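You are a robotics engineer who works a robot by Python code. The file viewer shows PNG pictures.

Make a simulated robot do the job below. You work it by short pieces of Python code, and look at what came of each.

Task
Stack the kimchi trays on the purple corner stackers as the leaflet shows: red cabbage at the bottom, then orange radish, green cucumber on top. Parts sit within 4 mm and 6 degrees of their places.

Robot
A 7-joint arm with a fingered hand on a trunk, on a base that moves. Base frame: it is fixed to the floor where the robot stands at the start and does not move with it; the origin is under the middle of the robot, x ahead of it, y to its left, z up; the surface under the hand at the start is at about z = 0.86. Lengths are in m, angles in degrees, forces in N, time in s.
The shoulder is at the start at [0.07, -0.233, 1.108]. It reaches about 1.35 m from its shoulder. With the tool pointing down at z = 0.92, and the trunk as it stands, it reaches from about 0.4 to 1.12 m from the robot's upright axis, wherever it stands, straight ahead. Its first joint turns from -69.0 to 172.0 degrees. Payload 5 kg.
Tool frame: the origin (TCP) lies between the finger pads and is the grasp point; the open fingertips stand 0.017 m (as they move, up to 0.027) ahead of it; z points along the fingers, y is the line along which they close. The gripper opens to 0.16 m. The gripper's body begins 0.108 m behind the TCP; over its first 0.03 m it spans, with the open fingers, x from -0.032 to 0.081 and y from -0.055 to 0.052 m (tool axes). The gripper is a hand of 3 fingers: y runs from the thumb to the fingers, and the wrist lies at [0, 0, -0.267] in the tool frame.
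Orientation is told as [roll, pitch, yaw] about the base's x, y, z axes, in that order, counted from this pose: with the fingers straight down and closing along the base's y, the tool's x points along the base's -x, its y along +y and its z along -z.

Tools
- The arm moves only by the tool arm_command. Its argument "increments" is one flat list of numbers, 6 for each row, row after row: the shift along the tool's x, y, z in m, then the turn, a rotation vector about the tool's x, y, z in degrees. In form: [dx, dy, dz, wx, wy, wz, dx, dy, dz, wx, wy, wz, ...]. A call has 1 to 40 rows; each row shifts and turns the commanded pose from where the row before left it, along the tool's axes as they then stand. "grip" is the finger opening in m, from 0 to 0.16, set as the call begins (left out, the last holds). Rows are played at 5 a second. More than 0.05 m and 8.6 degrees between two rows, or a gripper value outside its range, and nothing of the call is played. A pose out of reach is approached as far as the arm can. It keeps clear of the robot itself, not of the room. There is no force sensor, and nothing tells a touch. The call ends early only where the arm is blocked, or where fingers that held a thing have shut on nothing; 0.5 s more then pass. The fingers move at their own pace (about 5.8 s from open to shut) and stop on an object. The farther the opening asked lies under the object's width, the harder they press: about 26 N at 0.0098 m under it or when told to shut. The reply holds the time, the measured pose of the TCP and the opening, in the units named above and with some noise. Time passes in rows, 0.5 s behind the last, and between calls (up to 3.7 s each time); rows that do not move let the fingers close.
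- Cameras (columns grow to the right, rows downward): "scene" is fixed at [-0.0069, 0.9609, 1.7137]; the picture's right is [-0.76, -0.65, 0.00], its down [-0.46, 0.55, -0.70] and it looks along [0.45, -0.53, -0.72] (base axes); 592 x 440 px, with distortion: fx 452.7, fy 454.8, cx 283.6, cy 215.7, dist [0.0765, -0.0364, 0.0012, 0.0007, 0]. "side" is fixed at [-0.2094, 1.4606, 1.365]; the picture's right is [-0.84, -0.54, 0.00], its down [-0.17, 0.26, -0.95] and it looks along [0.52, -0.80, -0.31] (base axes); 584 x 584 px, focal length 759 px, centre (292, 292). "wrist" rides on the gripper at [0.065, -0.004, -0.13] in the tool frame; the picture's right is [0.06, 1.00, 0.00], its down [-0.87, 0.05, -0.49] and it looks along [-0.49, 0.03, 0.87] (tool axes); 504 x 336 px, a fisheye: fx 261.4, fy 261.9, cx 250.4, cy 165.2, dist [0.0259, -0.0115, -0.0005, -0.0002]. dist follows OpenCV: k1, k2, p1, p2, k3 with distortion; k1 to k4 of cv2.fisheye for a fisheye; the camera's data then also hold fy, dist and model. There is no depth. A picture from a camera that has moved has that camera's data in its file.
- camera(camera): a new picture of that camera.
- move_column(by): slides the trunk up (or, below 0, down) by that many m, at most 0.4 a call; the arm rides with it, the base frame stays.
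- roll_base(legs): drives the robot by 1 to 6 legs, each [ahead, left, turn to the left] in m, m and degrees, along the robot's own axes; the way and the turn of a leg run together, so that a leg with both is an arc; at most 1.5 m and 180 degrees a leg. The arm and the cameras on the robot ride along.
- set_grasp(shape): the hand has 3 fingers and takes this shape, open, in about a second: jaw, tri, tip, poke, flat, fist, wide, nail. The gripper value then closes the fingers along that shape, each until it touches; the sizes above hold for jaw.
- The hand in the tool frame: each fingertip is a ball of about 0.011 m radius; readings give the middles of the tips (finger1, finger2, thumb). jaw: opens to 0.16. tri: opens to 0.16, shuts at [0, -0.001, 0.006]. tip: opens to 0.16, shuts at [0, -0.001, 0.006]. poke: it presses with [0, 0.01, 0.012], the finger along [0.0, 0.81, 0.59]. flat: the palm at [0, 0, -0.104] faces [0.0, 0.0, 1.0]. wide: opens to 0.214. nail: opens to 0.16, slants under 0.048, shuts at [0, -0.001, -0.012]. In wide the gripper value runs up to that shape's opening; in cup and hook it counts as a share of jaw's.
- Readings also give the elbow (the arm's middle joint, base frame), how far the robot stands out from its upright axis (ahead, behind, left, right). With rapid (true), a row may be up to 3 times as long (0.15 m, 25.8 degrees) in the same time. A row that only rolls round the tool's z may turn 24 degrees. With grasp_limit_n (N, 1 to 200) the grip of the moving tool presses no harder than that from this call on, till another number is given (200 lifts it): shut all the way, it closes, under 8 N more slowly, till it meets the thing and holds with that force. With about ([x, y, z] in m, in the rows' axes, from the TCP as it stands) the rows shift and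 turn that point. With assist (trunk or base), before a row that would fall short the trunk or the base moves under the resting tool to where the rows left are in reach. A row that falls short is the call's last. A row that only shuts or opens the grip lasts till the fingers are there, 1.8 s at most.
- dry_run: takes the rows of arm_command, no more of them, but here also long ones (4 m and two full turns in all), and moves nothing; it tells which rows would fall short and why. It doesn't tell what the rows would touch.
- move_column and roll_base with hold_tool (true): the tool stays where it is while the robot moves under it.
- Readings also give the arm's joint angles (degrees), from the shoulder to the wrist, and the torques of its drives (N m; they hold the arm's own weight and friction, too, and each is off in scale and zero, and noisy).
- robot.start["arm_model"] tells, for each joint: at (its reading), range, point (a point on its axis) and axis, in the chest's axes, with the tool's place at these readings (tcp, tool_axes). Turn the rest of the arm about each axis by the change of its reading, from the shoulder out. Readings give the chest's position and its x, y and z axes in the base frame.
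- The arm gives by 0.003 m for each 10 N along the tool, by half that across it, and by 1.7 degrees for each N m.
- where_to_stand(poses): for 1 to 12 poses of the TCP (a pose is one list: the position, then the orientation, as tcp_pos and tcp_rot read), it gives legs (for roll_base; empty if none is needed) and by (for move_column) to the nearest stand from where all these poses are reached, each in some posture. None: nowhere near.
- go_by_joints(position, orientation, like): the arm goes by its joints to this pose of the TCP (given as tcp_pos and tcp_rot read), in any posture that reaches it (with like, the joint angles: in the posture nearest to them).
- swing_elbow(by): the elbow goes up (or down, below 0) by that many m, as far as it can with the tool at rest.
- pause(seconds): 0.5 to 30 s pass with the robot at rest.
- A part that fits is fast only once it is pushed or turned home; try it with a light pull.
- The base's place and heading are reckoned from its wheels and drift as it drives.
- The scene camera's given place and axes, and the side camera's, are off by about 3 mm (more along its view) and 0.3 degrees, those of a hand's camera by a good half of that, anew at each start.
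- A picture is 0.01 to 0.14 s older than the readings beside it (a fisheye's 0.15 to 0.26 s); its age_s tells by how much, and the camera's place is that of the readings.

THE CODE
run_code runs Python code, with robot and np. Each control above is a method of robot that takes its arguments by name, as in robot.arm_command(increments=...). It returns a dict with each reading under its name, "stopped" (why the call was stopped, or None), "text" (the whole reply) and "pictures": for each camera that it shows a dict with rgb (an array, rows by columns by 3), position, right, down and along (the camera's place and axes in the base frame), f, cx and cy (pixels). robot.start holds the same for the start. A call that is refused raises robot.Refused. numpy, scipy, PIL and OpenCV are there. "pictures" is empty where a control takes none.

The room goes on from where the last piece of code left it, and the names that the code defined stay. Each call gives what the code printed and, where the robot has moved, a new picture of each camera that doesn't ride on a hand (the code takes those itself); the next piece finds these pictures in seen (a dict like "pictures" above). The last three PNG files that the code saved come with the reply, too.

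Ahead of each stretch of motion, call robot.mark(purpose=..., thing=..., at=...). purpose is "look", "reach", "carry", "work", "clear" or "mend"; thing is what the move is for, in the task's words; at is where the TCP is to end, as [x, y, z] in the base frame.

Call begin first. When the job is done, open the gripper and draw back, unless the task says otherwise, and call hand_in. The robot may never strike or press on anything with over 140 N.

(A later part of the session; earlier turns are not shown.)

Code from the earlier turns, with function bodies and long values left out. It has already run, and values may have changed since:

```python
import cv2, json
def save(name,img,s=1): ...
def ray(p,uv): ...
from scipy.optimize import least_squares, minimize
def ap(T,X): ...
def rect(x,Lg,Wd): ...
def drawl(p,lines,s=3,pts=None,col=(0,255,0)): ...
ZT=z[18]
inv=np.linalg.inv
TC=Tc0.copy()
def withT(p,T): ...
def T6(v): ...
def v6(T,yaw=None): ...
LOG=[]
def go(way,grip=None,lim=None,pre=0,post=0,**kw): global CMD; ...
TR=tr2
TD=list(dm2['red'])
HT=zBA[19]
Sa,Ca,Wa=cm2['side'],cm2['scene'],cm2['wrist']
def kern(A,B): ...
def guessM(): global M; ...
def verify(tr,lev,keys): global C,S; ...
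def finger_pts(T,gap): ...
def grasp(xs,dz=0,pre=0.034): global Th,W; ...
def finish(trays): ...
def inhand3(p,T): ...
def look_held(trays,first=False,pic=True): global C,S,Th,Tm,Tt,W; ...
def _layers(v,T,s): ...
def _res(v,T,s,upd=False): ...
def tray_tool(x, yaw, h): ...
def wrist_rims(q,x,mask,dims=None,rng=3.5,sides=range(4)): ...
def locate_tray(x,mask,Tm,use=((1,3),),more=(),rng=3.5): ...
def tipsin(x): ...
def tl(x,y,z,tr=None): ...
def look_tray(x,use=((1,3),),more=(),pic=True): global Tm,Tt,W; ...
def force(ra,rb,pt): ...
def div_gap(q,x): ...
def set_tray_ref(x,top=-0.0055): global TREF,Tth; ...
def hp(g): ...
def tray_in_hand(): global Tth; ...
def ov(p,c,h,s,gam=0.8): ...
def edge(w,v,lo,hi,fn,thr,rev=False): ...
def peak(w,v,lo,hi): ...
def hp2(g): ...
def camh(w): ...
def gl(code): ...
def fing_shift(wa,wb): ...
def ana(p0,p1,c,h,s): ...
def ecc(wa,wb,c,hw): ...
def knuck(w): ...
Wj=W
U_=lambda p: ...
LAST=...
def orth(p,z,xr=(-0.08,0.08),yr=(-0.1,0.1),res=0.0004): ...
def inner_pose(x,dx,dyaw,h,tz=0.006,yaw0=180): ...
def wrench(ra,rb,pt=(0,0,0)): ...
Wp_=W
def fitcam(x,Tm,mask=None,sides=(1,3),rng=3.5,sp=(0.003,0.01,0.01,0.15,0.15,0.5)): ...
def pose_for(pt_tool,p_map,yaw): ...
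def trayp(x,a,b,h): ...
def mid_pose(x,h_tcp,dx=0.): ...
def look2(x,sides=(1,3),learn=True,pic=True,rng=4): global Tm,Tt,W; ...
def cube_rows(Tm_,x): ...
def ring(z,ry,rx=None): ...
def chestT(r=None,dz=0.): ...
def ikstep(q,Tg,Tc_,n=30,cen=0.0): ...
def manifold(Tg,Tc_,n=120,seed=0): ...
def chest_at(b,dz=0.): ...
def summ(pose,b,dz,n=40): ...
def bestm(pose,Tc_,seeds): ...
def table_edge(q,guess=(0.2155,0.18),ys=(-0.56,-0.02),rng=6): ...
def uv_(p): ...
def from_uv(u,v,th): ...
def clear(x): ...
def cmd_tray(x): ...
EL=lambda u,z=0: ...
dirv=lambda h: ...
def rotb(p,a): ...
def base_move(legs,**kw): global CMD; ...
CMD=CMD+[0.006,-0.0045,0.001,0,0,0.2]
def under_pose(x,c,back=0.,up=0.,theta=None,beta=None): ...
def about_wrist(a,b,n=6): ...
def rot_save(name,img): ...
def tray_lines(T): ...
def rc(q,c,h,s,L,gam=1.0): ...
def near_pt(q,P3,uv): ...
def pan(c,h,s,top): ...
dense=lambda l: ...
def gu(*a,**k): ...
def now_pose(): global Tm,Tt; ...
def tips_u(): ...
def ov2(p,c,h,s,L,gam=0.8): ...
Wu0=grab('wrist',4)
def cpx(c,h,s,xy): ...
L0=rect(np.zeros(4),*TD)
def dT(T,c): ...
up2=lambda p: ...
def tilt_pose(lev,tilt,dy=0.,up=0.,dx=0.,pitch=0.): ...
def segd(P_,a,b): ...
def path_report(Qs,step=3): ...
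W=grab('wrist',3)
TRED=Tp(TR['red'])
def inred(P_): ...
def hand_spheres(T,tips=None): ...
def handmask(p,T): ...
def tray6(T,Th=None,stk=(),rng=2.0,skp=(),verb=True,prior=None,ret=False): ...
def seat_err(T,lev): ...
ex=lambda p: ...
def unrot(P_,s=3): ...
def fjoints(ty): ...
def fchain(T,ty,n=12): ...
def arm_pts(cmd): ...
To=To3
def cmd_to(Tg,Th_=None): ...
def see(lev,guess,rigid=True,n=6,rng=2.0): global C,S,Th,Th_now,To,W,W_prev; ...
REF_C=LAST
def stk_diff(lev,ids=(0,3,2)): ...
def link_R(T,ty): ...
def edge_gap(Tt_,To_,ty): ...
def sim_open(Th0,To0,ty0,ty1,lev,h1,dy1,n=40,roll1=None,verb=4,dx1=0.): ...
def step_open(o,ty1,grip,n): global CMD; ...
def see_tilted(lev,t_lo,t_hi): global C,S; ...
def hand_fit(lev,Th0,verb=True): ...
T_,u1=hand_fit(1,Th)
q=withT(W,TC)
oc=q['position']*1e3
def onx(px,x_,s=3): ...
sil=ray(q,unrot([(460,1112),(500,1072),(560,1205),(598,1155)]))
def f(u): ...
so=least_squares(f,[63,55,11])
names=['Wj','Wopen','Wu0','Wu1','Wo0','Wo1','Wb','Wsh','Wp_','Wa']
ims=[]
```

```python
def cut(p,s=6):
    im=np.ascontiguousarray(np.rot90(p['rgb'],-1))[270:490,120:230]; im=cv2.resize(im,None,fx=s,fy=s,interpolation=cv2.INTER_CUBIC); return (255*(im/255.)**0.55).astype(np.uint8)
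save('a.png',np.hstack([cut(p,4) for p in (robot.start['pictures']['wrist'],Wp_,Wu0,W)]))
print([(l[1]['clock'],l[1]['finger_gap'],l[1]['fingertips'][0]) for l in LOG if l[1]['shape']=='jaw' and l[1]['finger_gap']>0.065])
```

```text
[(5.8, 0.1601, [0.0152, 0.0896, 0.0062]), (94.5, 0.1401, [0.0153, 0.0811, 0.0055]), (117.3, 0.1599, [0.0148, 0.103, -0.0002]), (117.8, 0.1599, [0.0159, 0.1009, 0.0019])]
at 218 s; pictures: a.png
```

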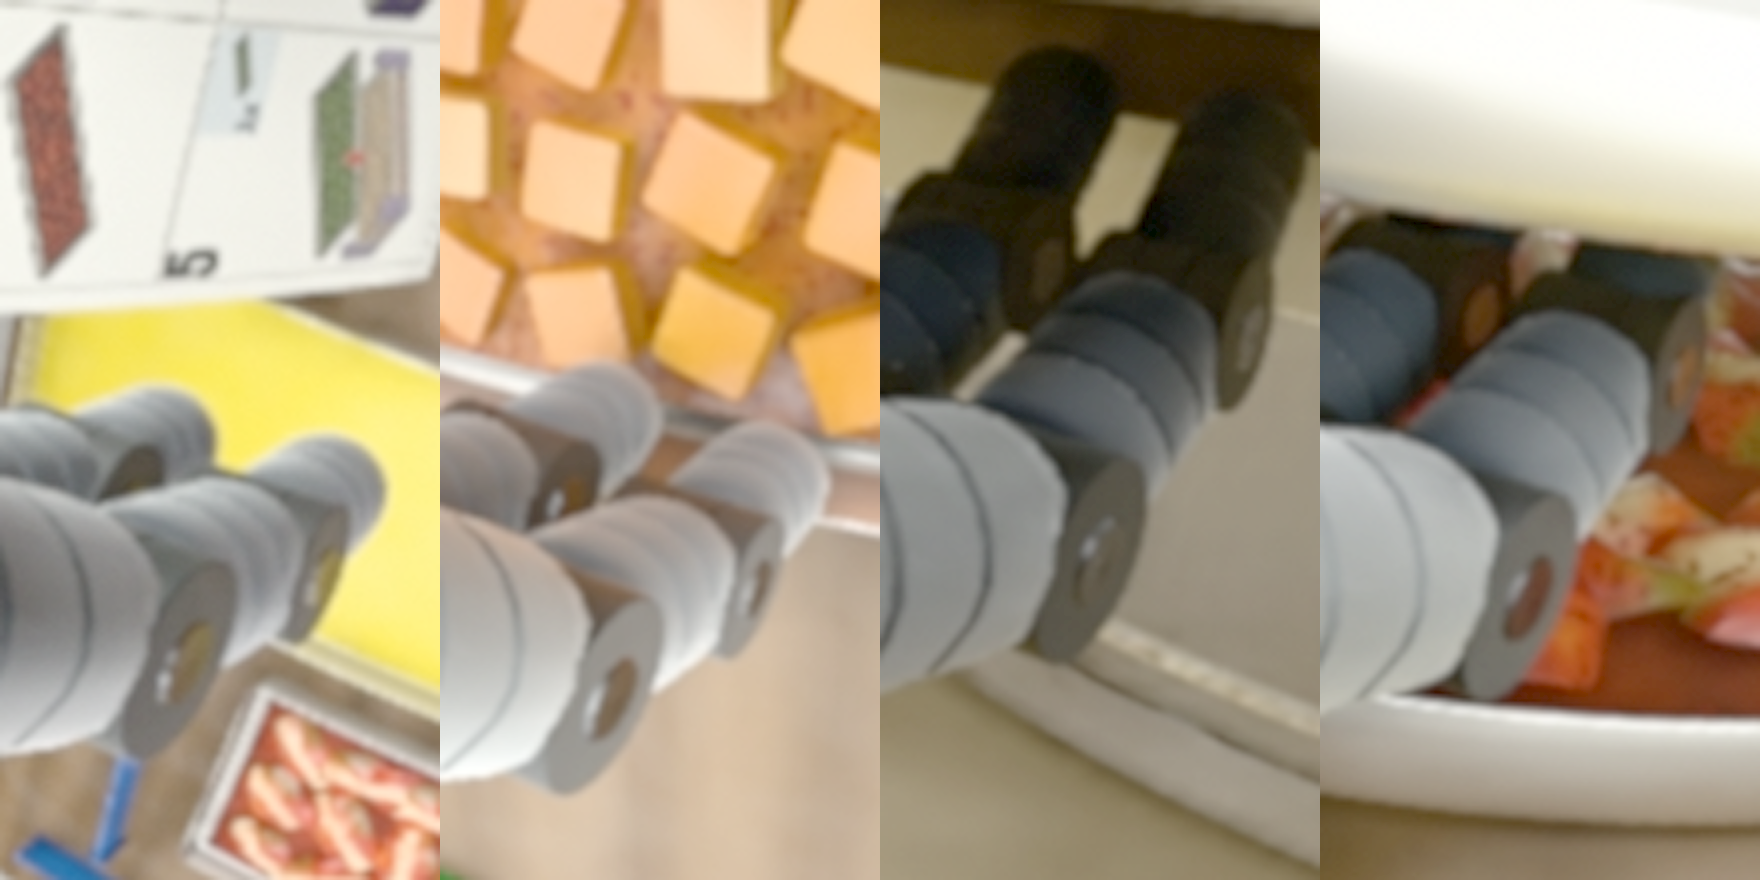

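```python
def cray(px): P_=(np.array(px,float)+0.5)/4-0.5+[120,270]; return ray(q,unrot([P_],1))[0]
def hit(px,x_): d=cray(px); return (oc+d*(x_-oc[0])/d[0])[1:]
D_obs=[((178,660),(316,574),(90,6.2),[(215,562),(135,758)],[(335,505),(295,643)]),((210,559),(365,331),(36.8,6.2),[(240,455),(175,662)],[(380,250),(348,410)]),((198,598),(360,382),(41.1,6.4),[(230,495),(162,700)],[(378,305),(340,458)])]
for xk,xd in ((27,26),(27.5,26.5),(28,27),(28.5,27.5),(29,28)):
    print(xk,xd)
    for kp,dp,tp_,ke,de in D_obs:
        k_=hit(kp,xk); d_=hit(dp,xd); print('  ',np.round(k_,1),np.round(d_,1),'L',np.round([np.linalg.norm(k_-[35,-112]),np.linalg.norm(d_-k_),np.linalg.norm(tp_-d_)],1),'r',round(np.linalg.norm(hit(ke[0],xk)-hit(ke[1],xk))/2,1),round(np.linalg.norm(hit(de[0],xd)-hit(de[1],xd))/2,1))
    print('   finger2 distal',np.round(hit((165,270),xd-30),1),np.round(hit((158,312),xd-30),1),' Wp_',np.round(hit((160,697),xk),1),np.round(hit((309,590),xd),1),np.round(hit((128,497),xd-30),1))
```

```text
27 26
   [ 71.7 -58.3] [ 86.  -19.1] L [65.  41.7 25.6] r 11.2 10.3
   [ 61.7 -53. ] [ 51.7 -11. ] L [64.7 43.2 22.8] r 11.4 10.8
   [ 65.5 -55. ] [ 59.3 -10.7] L [64.7 44.7 25. ] r 11.5 10.6
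   finger2 distal [ 49.6 -11.6] [ 55.7 -13. ]  Wp_ [ 74.6 -61.5] [ 87.5 -21. ] [ 83.9 -19. ]
27.5 26.5
   [ 70.8 -59.2] [ 84.9 -20.5] L [63.7 41.2 27.2] r 11.1 10.2
   [ 60.8 -54. ] [ 51.  -12.5] L [63.5 42.7 23.5] r 11.3 10.7
   [ 64.6 -55.9] [ 58.6 -12.2] L [63.4 44.1 25.5] r 11.3 10.5
   finger2 distal [ 49.2 -12.5] [ 55.2 -13.8]  Wp_ [ 73.6 -62.4] [ 86.4 -22.4] [ 83.3 -19.8]
28 27
   [ 69.8 -60.2] [ 83.8 -21.9] L [62.4 40.8 28.8] r 10.9 10.0
   [ 60. -55.] [ 50.4 -13.9] L [62.3 42.2 24.3] r 11.1 10.6
   [ 63.8 -56.9] [ 57.8 -13.7] L [62.1 43.6 26.2] r 11.2 10.3
   finger2 distal [ 48.8 -13.3] [ 54.8 -14.6]  Wp_ [ 72.6 -63.3] [ 85.3 -23.8] [ 82.7 -20.6]
28.5 27.5
   [ 68.9 -61.1] [ 82.7 -23.3] L [61.1 40.3 30.4] r 10.8 9.9
   [ 59.2 -56. ] [ 49.7 -15.4] L [61.  41.6 25.2] r 11.0 10.4
   [ 62.9 -57.9] [ 57.  -15.2] L [60.9 43.1 26.8] r 11.0 10.2
   finger2 distal [ 48.5 -14.2] [ 54.4 -15.5]  Wp_ [ 71.6 -64.2] [ 84.2 -25.1] [ 82.1 -21.4]
29 28
   [ 67.9 -62. ] [ 81.6 -24.7] L [59.8 39.8 32. ] r 10.6 9.8
   [ 58.4 -57. ] [ 49.  -16.9] L [59.8 41.1 26.1] r 10.8 10.3
   [ 62.  -58.9] [ 56.3 -16.7] L [59.6 42.6 27.6] r 10.9 10.1
   finger2 distal [ 48.1 -15. ] [ 54.  -16.3]  Wp_ [ 70.7 -65.1] [ 83.1 -26.5] [ 81.5 -22.2]
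at 218 s; pictures: none, as the robot has not moved
```

```python
FY=np.array([20,37,65,90.]); FK_=np.array([[53,-52],[60,-55],[69,-60],[70.5,-60.5]]); FD_=np.array([[37,-12.5],[50,-13.5],[72,-18.5],[85,-20.]]); FR_=np.array([13.5,12.5,11,10.5])
Th=T_; Th_now=Th
o=sim_open(Th,To,40.2,49,1,0.1015,-0.0008,roll1=-90.6,dx1=-0.0008,n=10,verb=2)
o=[(a,v_+np.r_[0,0,0,0,0,-1.0*k/9],t) for k,(a,v_,t) in enumerate(o)]
r,tl_=step_open(o,49,0.063,5)
B,e=see_tilted(1,4,10); stk_diff(1); print(wrench(REF_C,r)); Th,u1=hand_fit(1,Th)
print('tips in tray',np.round((ap(inv(To)@Th,np.array(LAST['fingertips']))+[0,0,HT])*1e3,1),edge_gap(Th,To,LAST['fingertips'][1][1]*1e3))
```

```text
ty 42.0 tilt 7.7 tool d(red) [-0.3 -0.3  1.5] roll -90.4 pitch 6.1 low 19.0 edgegap 11.3
ty 43.7 tilt 7.5 tool d(red) [-0.6 -0.6  3. ] roll -90.5 pitch 5.5 low 19.9 edgegap 9.6
ty 45.5 tilt 7.3 tool d(red) [-0.8 -0.9  4.5] roll -90.5 pitch 4.8 low 20.9 edgegap 8.0
ty 47.2 tilt 7.2 tool d(red) [-1.  -1.3  5.9] roll -90.6 pitch 4.2 low 21.9 edgegap 6.5
ty 49.0 tilt 7.0 tool d(red) [-1.2 -1.6  7.4] roll -90.6 pitch 3.6 low 22.9 edgegap 4.9
t 219.6 stop None tcp [  0.5674   0.5521   0.9614 -91.9      3.9    136.5   ] err mm/deg [-3.52  3.53  0.4  -0.11 -0.07  0.3 ] gap 0.0702
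  q [26.6, 5.1, -85.2, 88.6, 6.4, 3.0, -156.8] tq [32.8, -25.24, 14.21, 26.7, 3.34, 4.3, -0.33] elbow [0.0379, -0.0207, 1.0168] trunk [-0.909, 0.031]
  tips [[0.0154, 0.0489, 0.0061], [-0.0155, 0.049, 0.0055], [-0.0006, -0.0432, 0.0045]]
tilt guess (101, np.float64(6.400000000000002))
change [ 0.85  1.53  0.66 -0.42 -0.05  0.19] [('si', 0, 13, -0.09), ('si', 1, 14, -0.06), ('si', 2, 15, 0.08), ('si', 3, 29, -0.09), ('sc', 0, 11, 0.0), ('sc', 1, 14, 0.19), ('sc', 2, 13, -0.11), ('sc', 3, 25, 0.1)]
tilt 6.82 pitch -0.02 yaw 0.20  bottom corners off their seats: {'FL': [0.5, 0.2, -0.1], 'FR': [1.2, 1.5, 22.7], 'NR': [1.2, -0.1, 22.5], 'NL': [0.5, -1.4, -0.3]}
hand minus reading [ 13.4    7.4  -10.3    0.62  -0.45   1.55]
(array([3.5, 0. , 2.9]), array([ 0.21, -0.31,  0.59]))
hand fit 34 [-0.04 -0.21 -0.83 -0.03  0.05  0.06] height 101.6 [-91.3   3.5 138.1]
tips in tray [[-12.3 -29.9  -9.7]
 [-38.9 -14.2  -9.8]
 [-32.6 -32.7  81.5]] 4.021340635485977
at 220 s; pictures: scene, side, b.png, c.png, a.png
```

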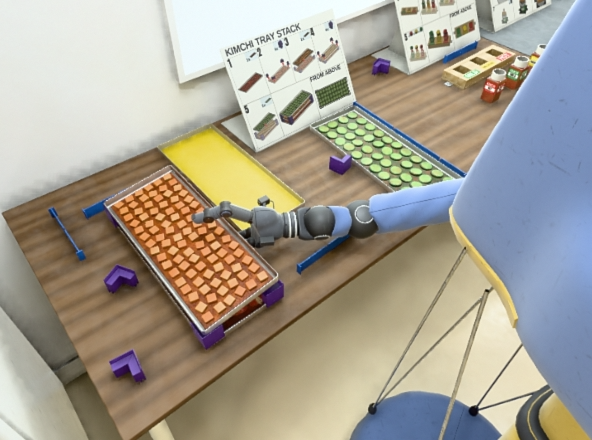

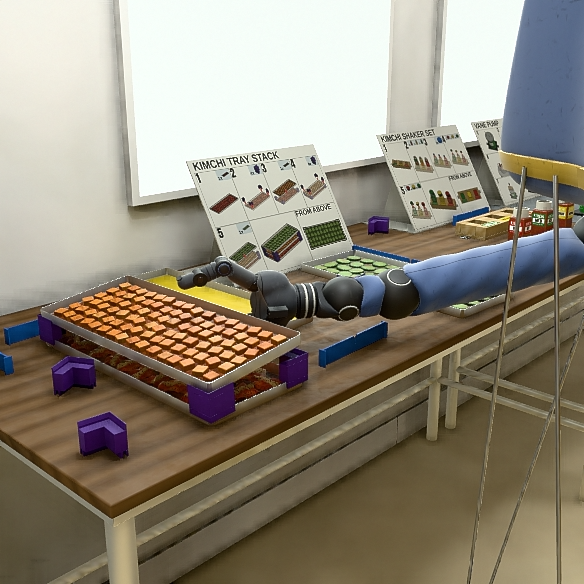

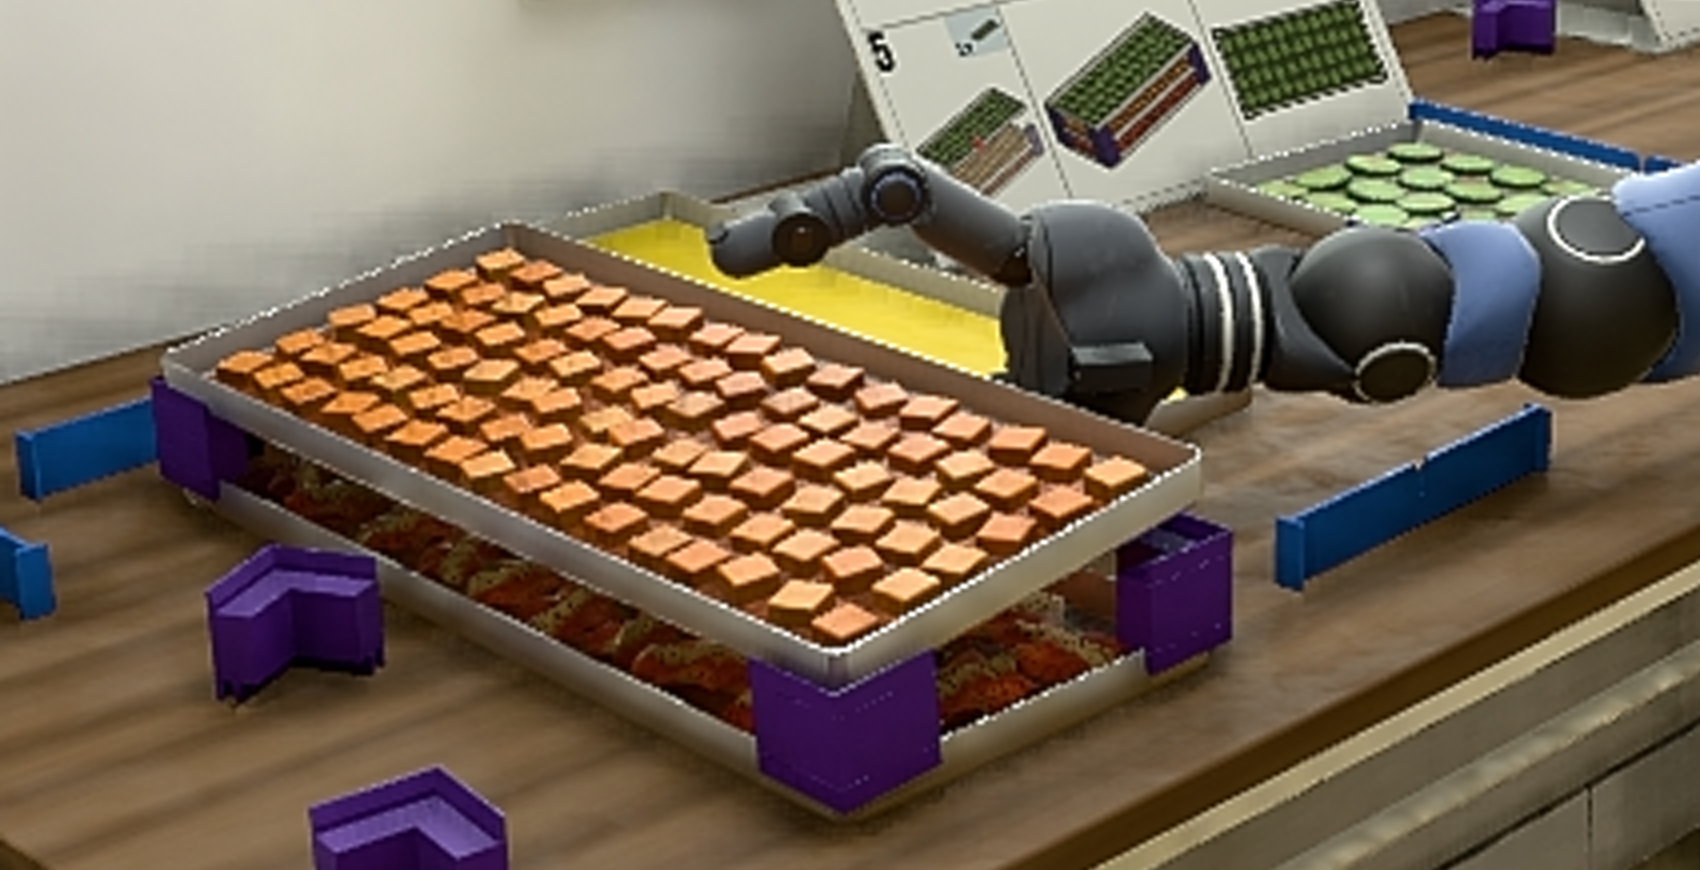

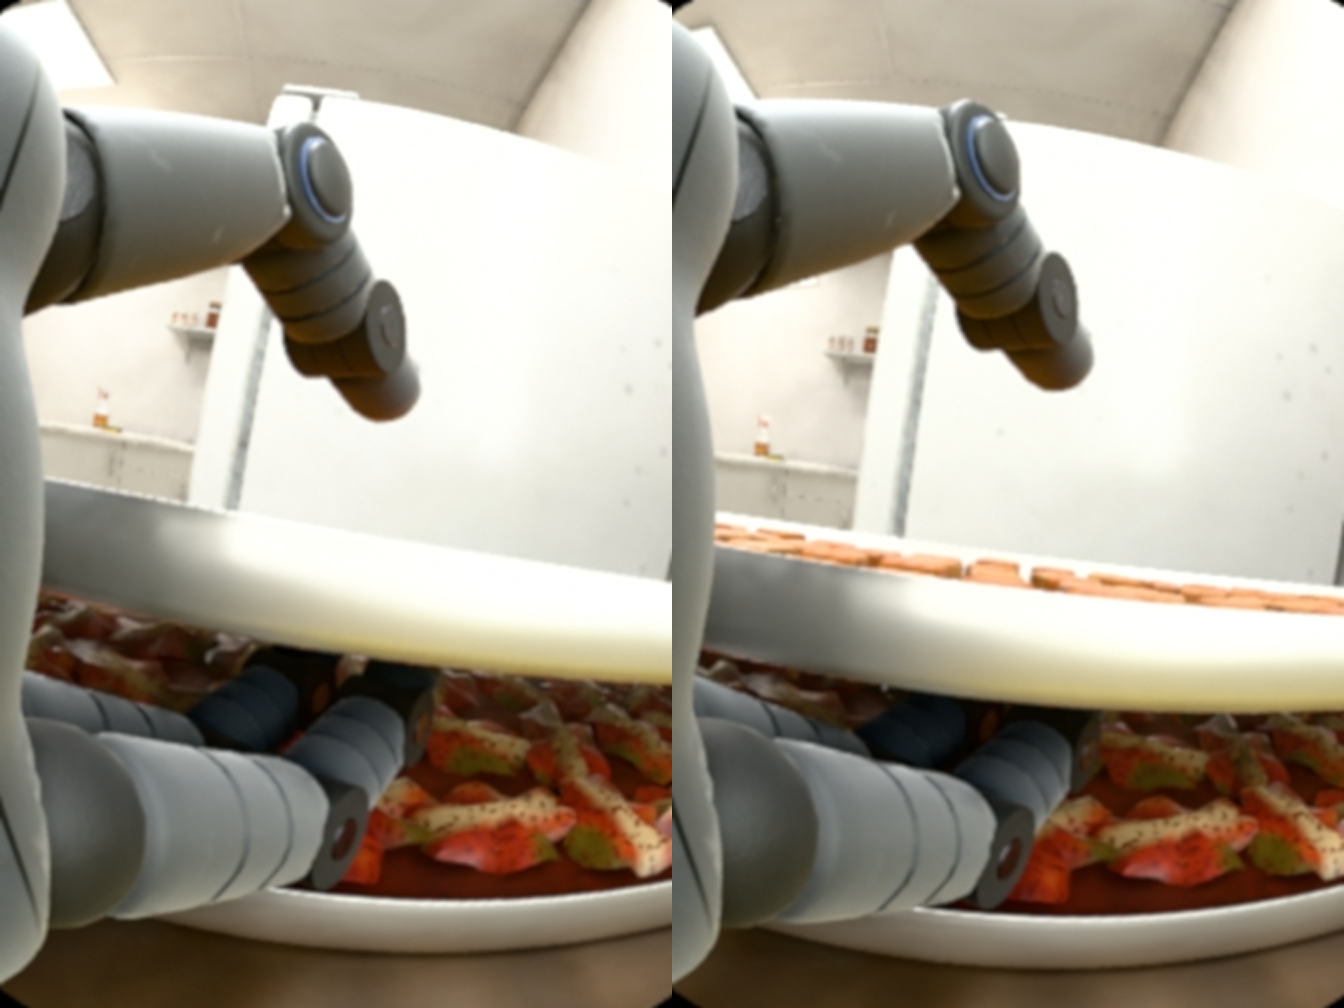

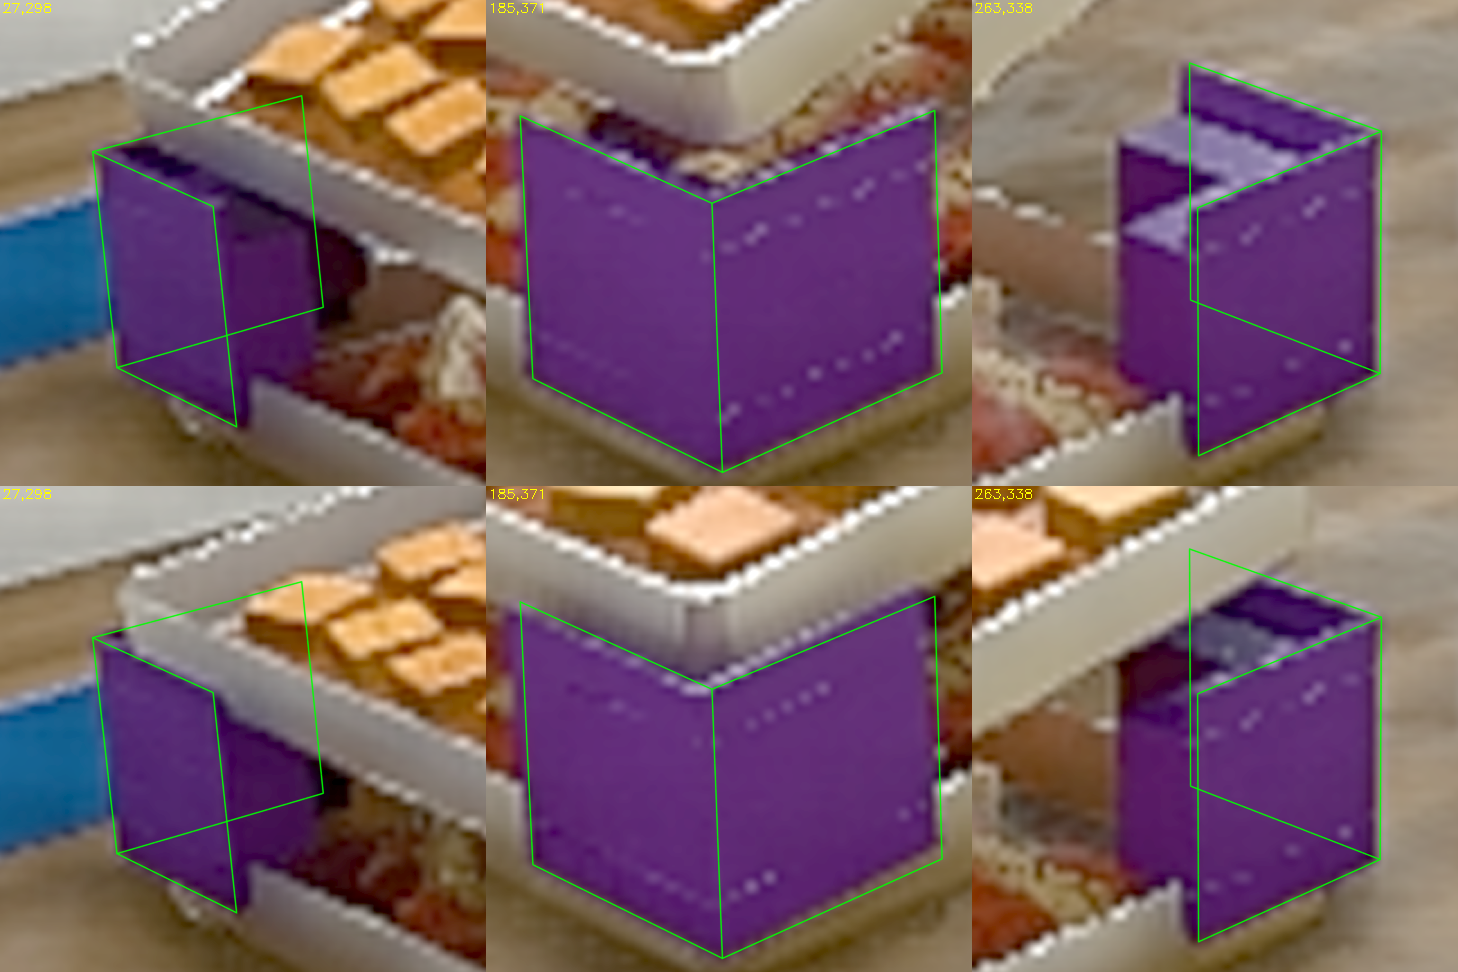

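```python
def out_pose(back,h,roll,pitch,Th_=None):
    v=v6(Th if Th_ is None else Th_,137.); d=dirv(v[5]-90); return T6(np.r_[v[:2]-back*d[:2],ZT+h,roll,pitch,v[5]])
g=cmd_to(out_pose(0.010,0.105,-91.3,0.3)); print(np.round(g-CMD,4))
r=go([g],grip=0.112,acc=0.002,vmax=0.0013,wmax=0.4,post=2)
B,e=see_tilted(1,1,8); stk_diff(1); print(wrench(REF_C,r)); Th,u1=hand_fit(1,Th)
print('tips in tray',np.round((ap(inv(To)@Th,np.array(LAST['fingertips']))+[0,0,HT])*1e3,1),edge_gap(Th,To,LAST['fingertips'][1][1]*1e3))
```

```text
[-0.007  -0.0072  0.0033  0.0087 -3.2022  0.0268]
11 rows t 222.3 stop None tcp [  0.5618   0.5448   0.9694 -92.6      1.5    136.9   ] err mm/deg [-2.16  3.45  5.08 -0.82  0.73  0.67] gap 0.1204
  q [26.3, 6.1, -84.6, 89.9, 5.8, 3.5, -154.8] tq [25.42, -14.98, 8.29, 18.1, 0.88, 1.5, 0.07] elbow [0.0323, -0.0306, 1.0143] trunk [-0.909, 0.031]
  tips [[0.0144, 0.0734, 0.0064], [-0.0148, 0.0711, 0.0069], [0.0002, -0.0673, 0.0048]]
tilt guess (79, np.float64(2.5999999999999996))
change [ 0.23  4.34  0.36 -0.34 -0.   -0.12] [('si', 0, 13, -0.1), ('si', 1, 24, -0.15), ('si', 2, 15, 0.11), ('si', 3, 29, -0.08), ('sc', 0, 11, 0.1), ('sc', 1, 19, 0.1), ('sc', 2, 13, -0.1), ('sc', 3, 25, 0.17)]
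tilt 2.94 pitch -0.01 yaw -0.12  bottom corners off their seats: {'FL': [0.4, 1.7, -0.4], 'FR': [0.0, 2.0, 9.5], 'NR': [0.0, 2.9, 9.4], 'NL': [0.4, 2.7, -0.4]}
hand minus reading [ 13.4    7.4  -10.3    0.62  -0.45   1.55]
(array([ 7.6,  1.8, 16.1]), array([-0.21, -0.49,  0.78]))
hand fit 28 [-0.07 -0.42 -2.54 -0.04  0.1   0.1 ] height 107.9 [-92.    1.1 138.6]
tips in tray [[-16.8 -37.7 -20.2]
 [-41.8 -22.6 -17.7]
 [-34.8 -41.9 120. ]] -4.087597780341806
at 225 s; pictures: scene, side, b.png, c.png, a.png
```

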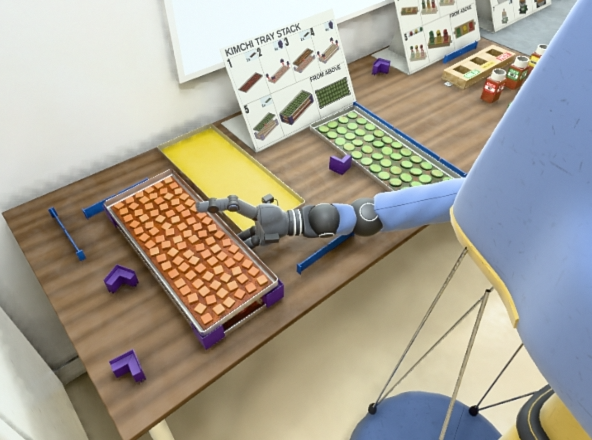

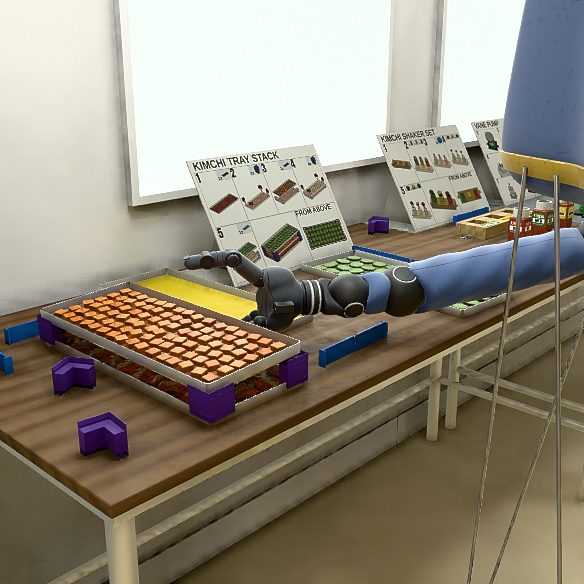

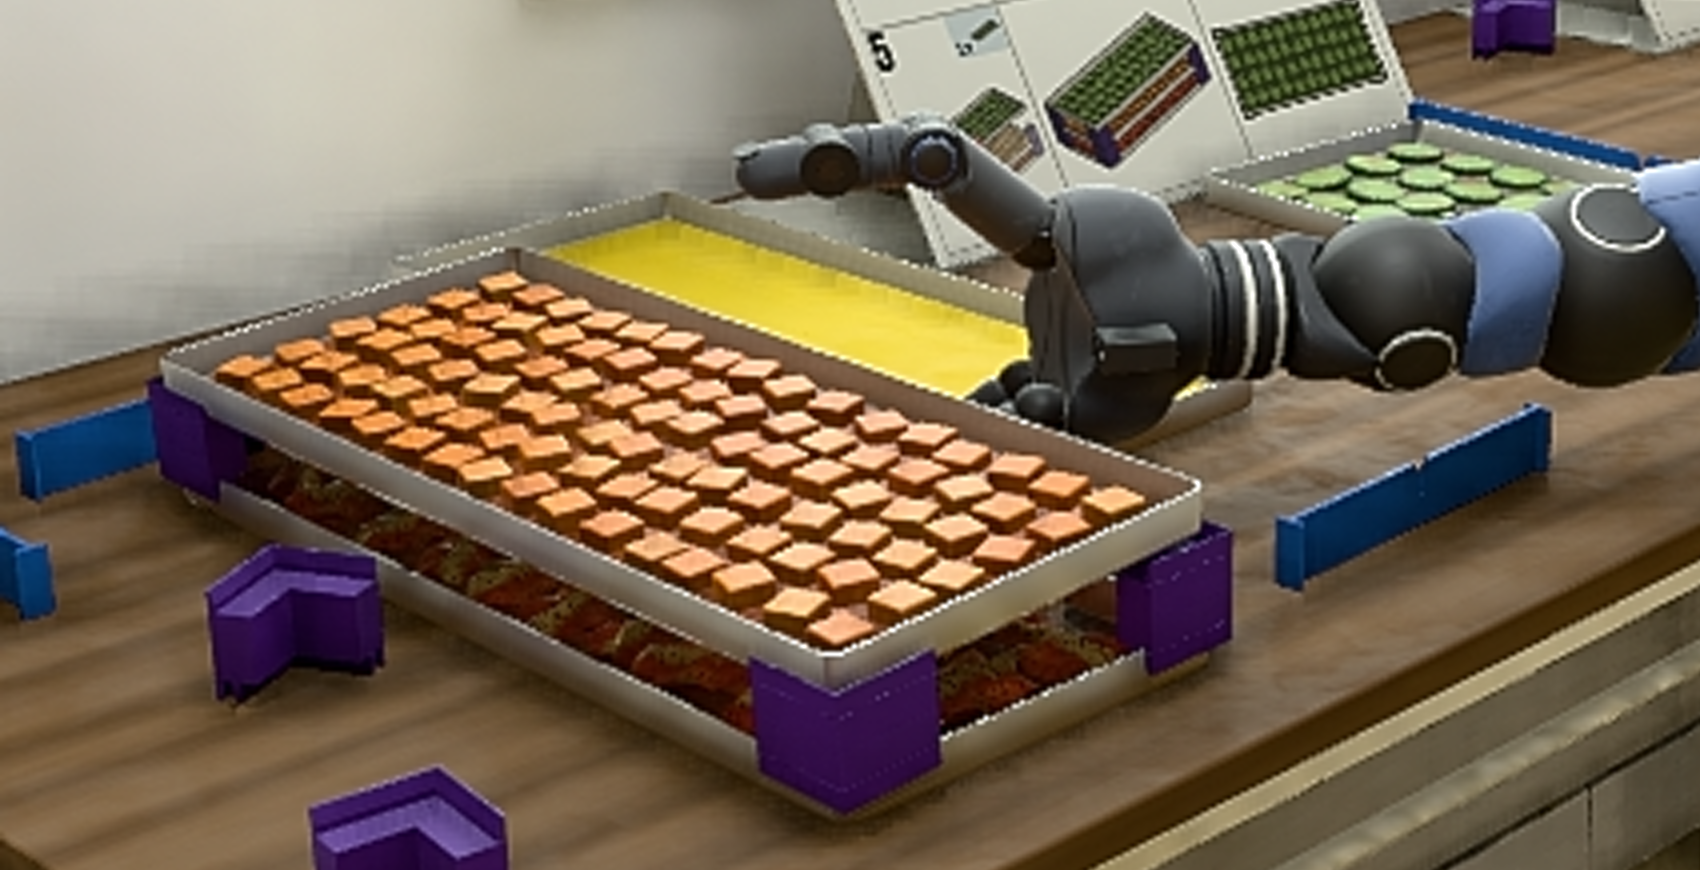

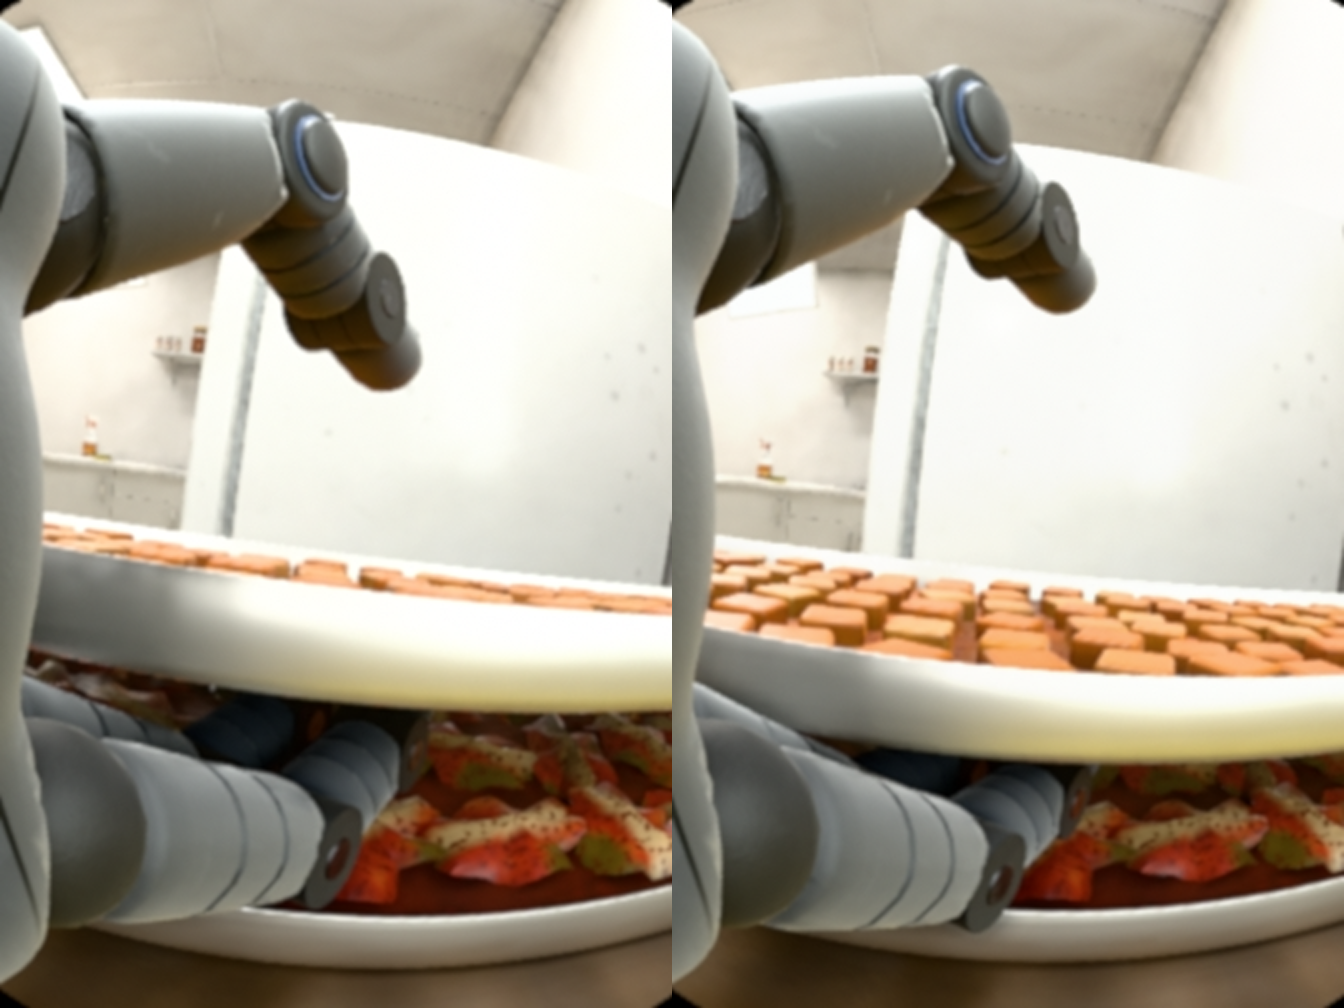

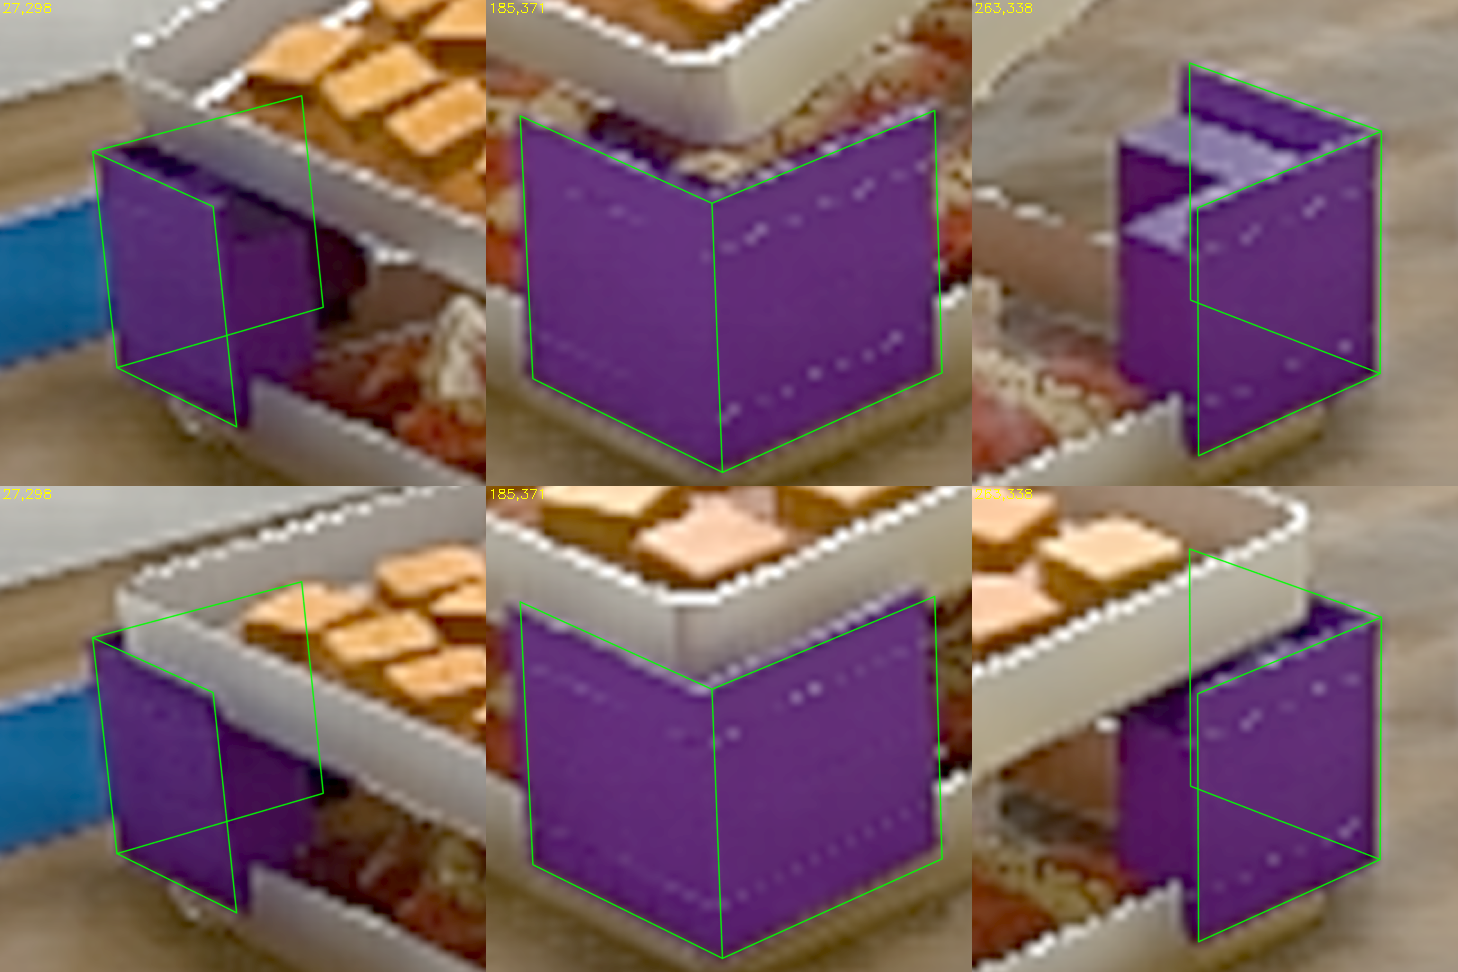

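```python
lo=ap(To,L0); lr=rect(TR['red'],*TD); q=withT(W,Th@TC)
rot_save('c.png',drawl(q,tray_lines(To)+tray_lines(TRED),4)[:,1000:])
def cut2(p,s=6):
    im=np.ascontiguousarray(np.rot90(p['rgb'],-1))[330:490,0:260]; im=cv2.resize(im,None,fx=s,fy=s,interpolation=cv2.INTER_CUBIC); return (255*(im/255.)**0.55).astype(np.uint8)
save('a.png',cut2(W))
q=withT(W,TC); print('thumb knuckle',onx((310,117),15,2),'distal',onx((388,224),12,2))
```

```text
thumb knuckle [15.0, -77.1, -61.1] distal [12.0, -73.5, -17.7]
at 225 s; pictures: c.png, a.png
```

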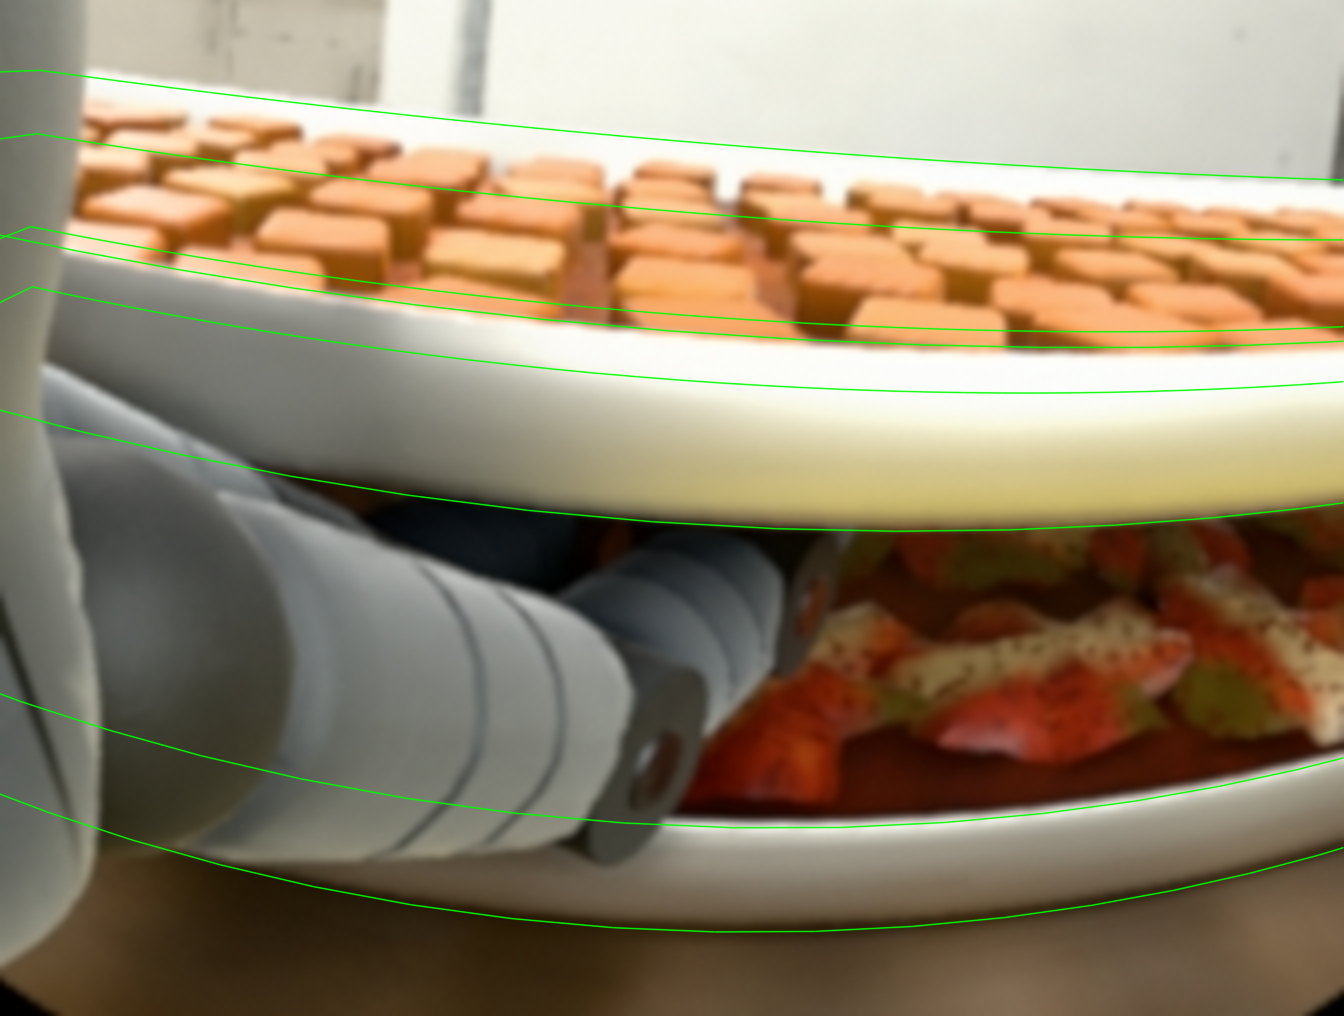

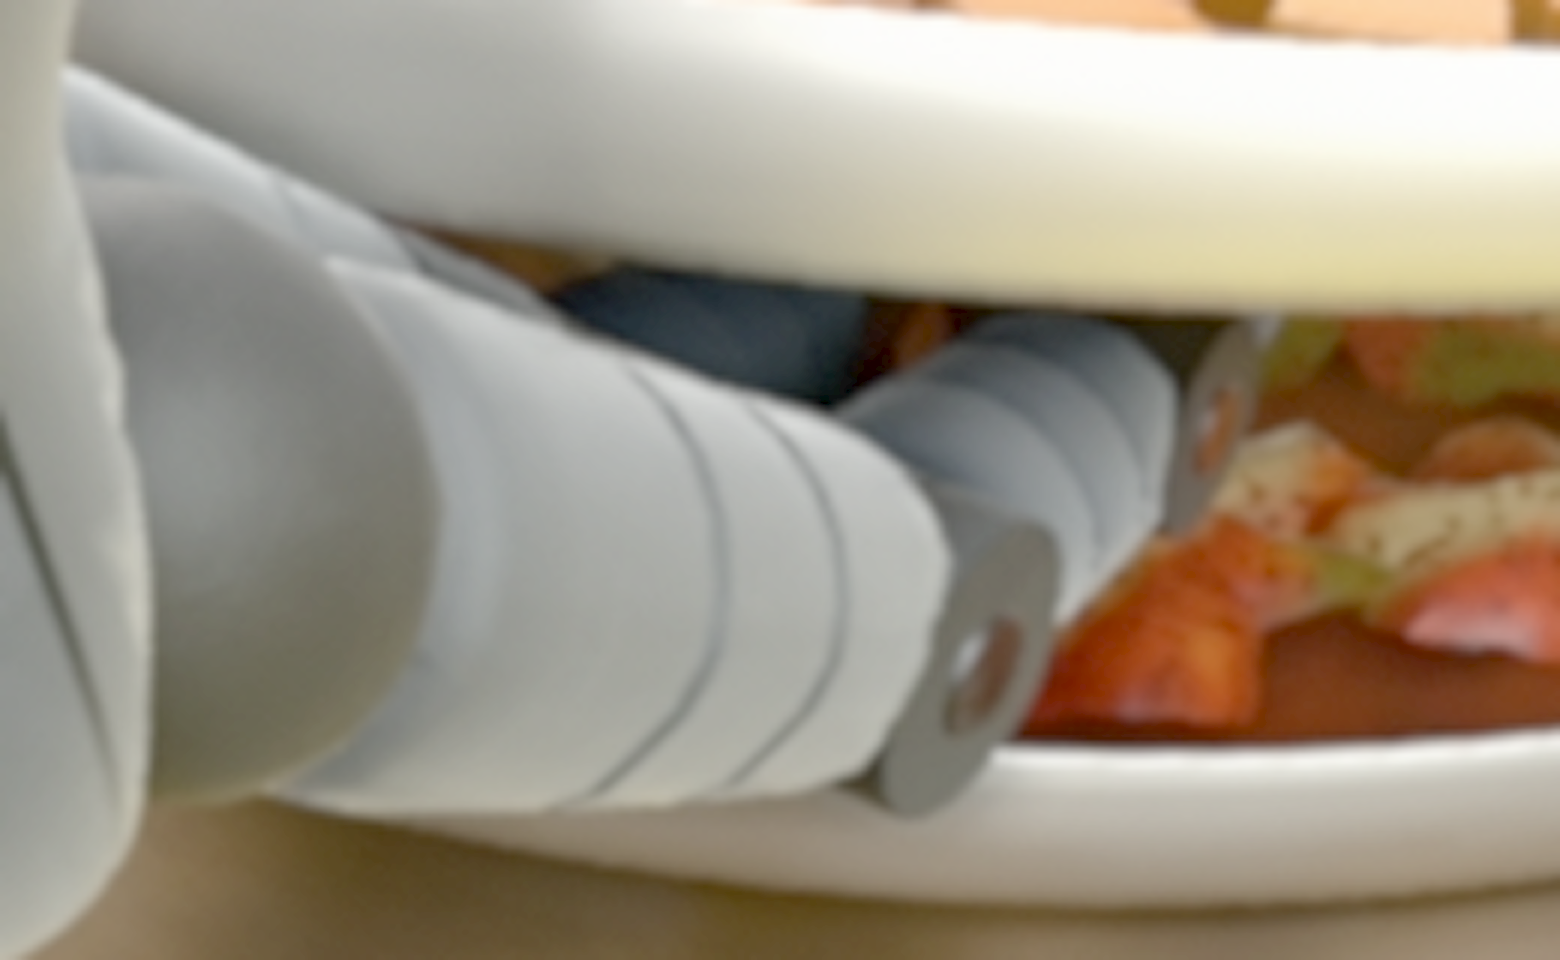

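```python
robot.mark(purpose='clear',thing='orange radish tray',at=[0.48,0.457,0.97])
hd=dirv(CMD[5]-90)[:2]
mid=CMD+np.r_[-0.007*hd,0.004,0,0,0]; g=CMD+np.r_[-0.028*hd,0.004,0,0,0]
r=go([mid,g],grip=0.128,acc=0.002,vmax=0.003,wmax=0.4,post=1,blend=0.003)
B,e=see_tilted(1,-0.4,3); stk_diff(1); print(wrench(REF_C,r)); Th,u1=hand_fit(1,Th)
print('tips in tray',np.round((ap(inv(To)@Th,np.array(LAST['fingertips']))+[0,0,HT])*1e3,1))
```

```text
12 rows t 227.5 stop None tcp [  0.5411   0.5258   0.9712 -91.9      0.9    136.3   ] err mm/deg [-3.49  4.67  2.88 -0.12  0.13  0.07] gap 0.1329
  q [25.7, 8.9, -84.5, 93.6, 6.0, 1.8, -154.4] tq [25.1, -8.28, 8.15, 14.14, 0.74, 0.29, -0.05] elbow [0.0098, -0.0508, 1.0169] trunk [-0.909, 0.031]
  tips [[0.0142, 0.0791, 0.007], [-0.0153, 0.0759, 0.0068], [-0.0001, -0.0758, 0.0045]]
tilt guess (94, np.float64(-0.4))
change [-0.04  3.24  0.82 -0.62 -0.02 -0.09] [('si', 0, 13, -0.01), ('si', 1, 28, -0.18), ('si', 2, 14, 0.04), ('si', 3, 29, -0.09), ('sc', 0, 11, 0.08), ('sc', 1, 20, 0.1), ('sc', 2, 13, 0.01), ('sc', 3, 25, 0.09)]
tilt 0.22 pitch -0.02 yaw -0.09  bottom corners off their seats: {'FL': [0.1, 0.7, -0.1], 'FR': [-0.2, 0.7, 0.6], 'NR': [-0.2, 1.4, 0.5], 'NL': [0.1, 1.4, -0.3]}
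hand minus reading [ 13.4    7.4  -10.3    0.62  -0.45   1.55]
(array([ 9.2,  7.6, 20.2]), array([-0.02, -0.47,  0.31]))
hand fit 25 [-0.03 -0.14 -0.71 -0.09  0.19  0.18] height 111.5 [-91.4   0.6 138. ]
tips in tray [[-34.1 -59.4 -16.4]
 [-59.5 -44.4 -13.5]
 [-51.  -57.  138.2]]
at 227 s; pictures: scene, side, b.png, c.png, a.png
```

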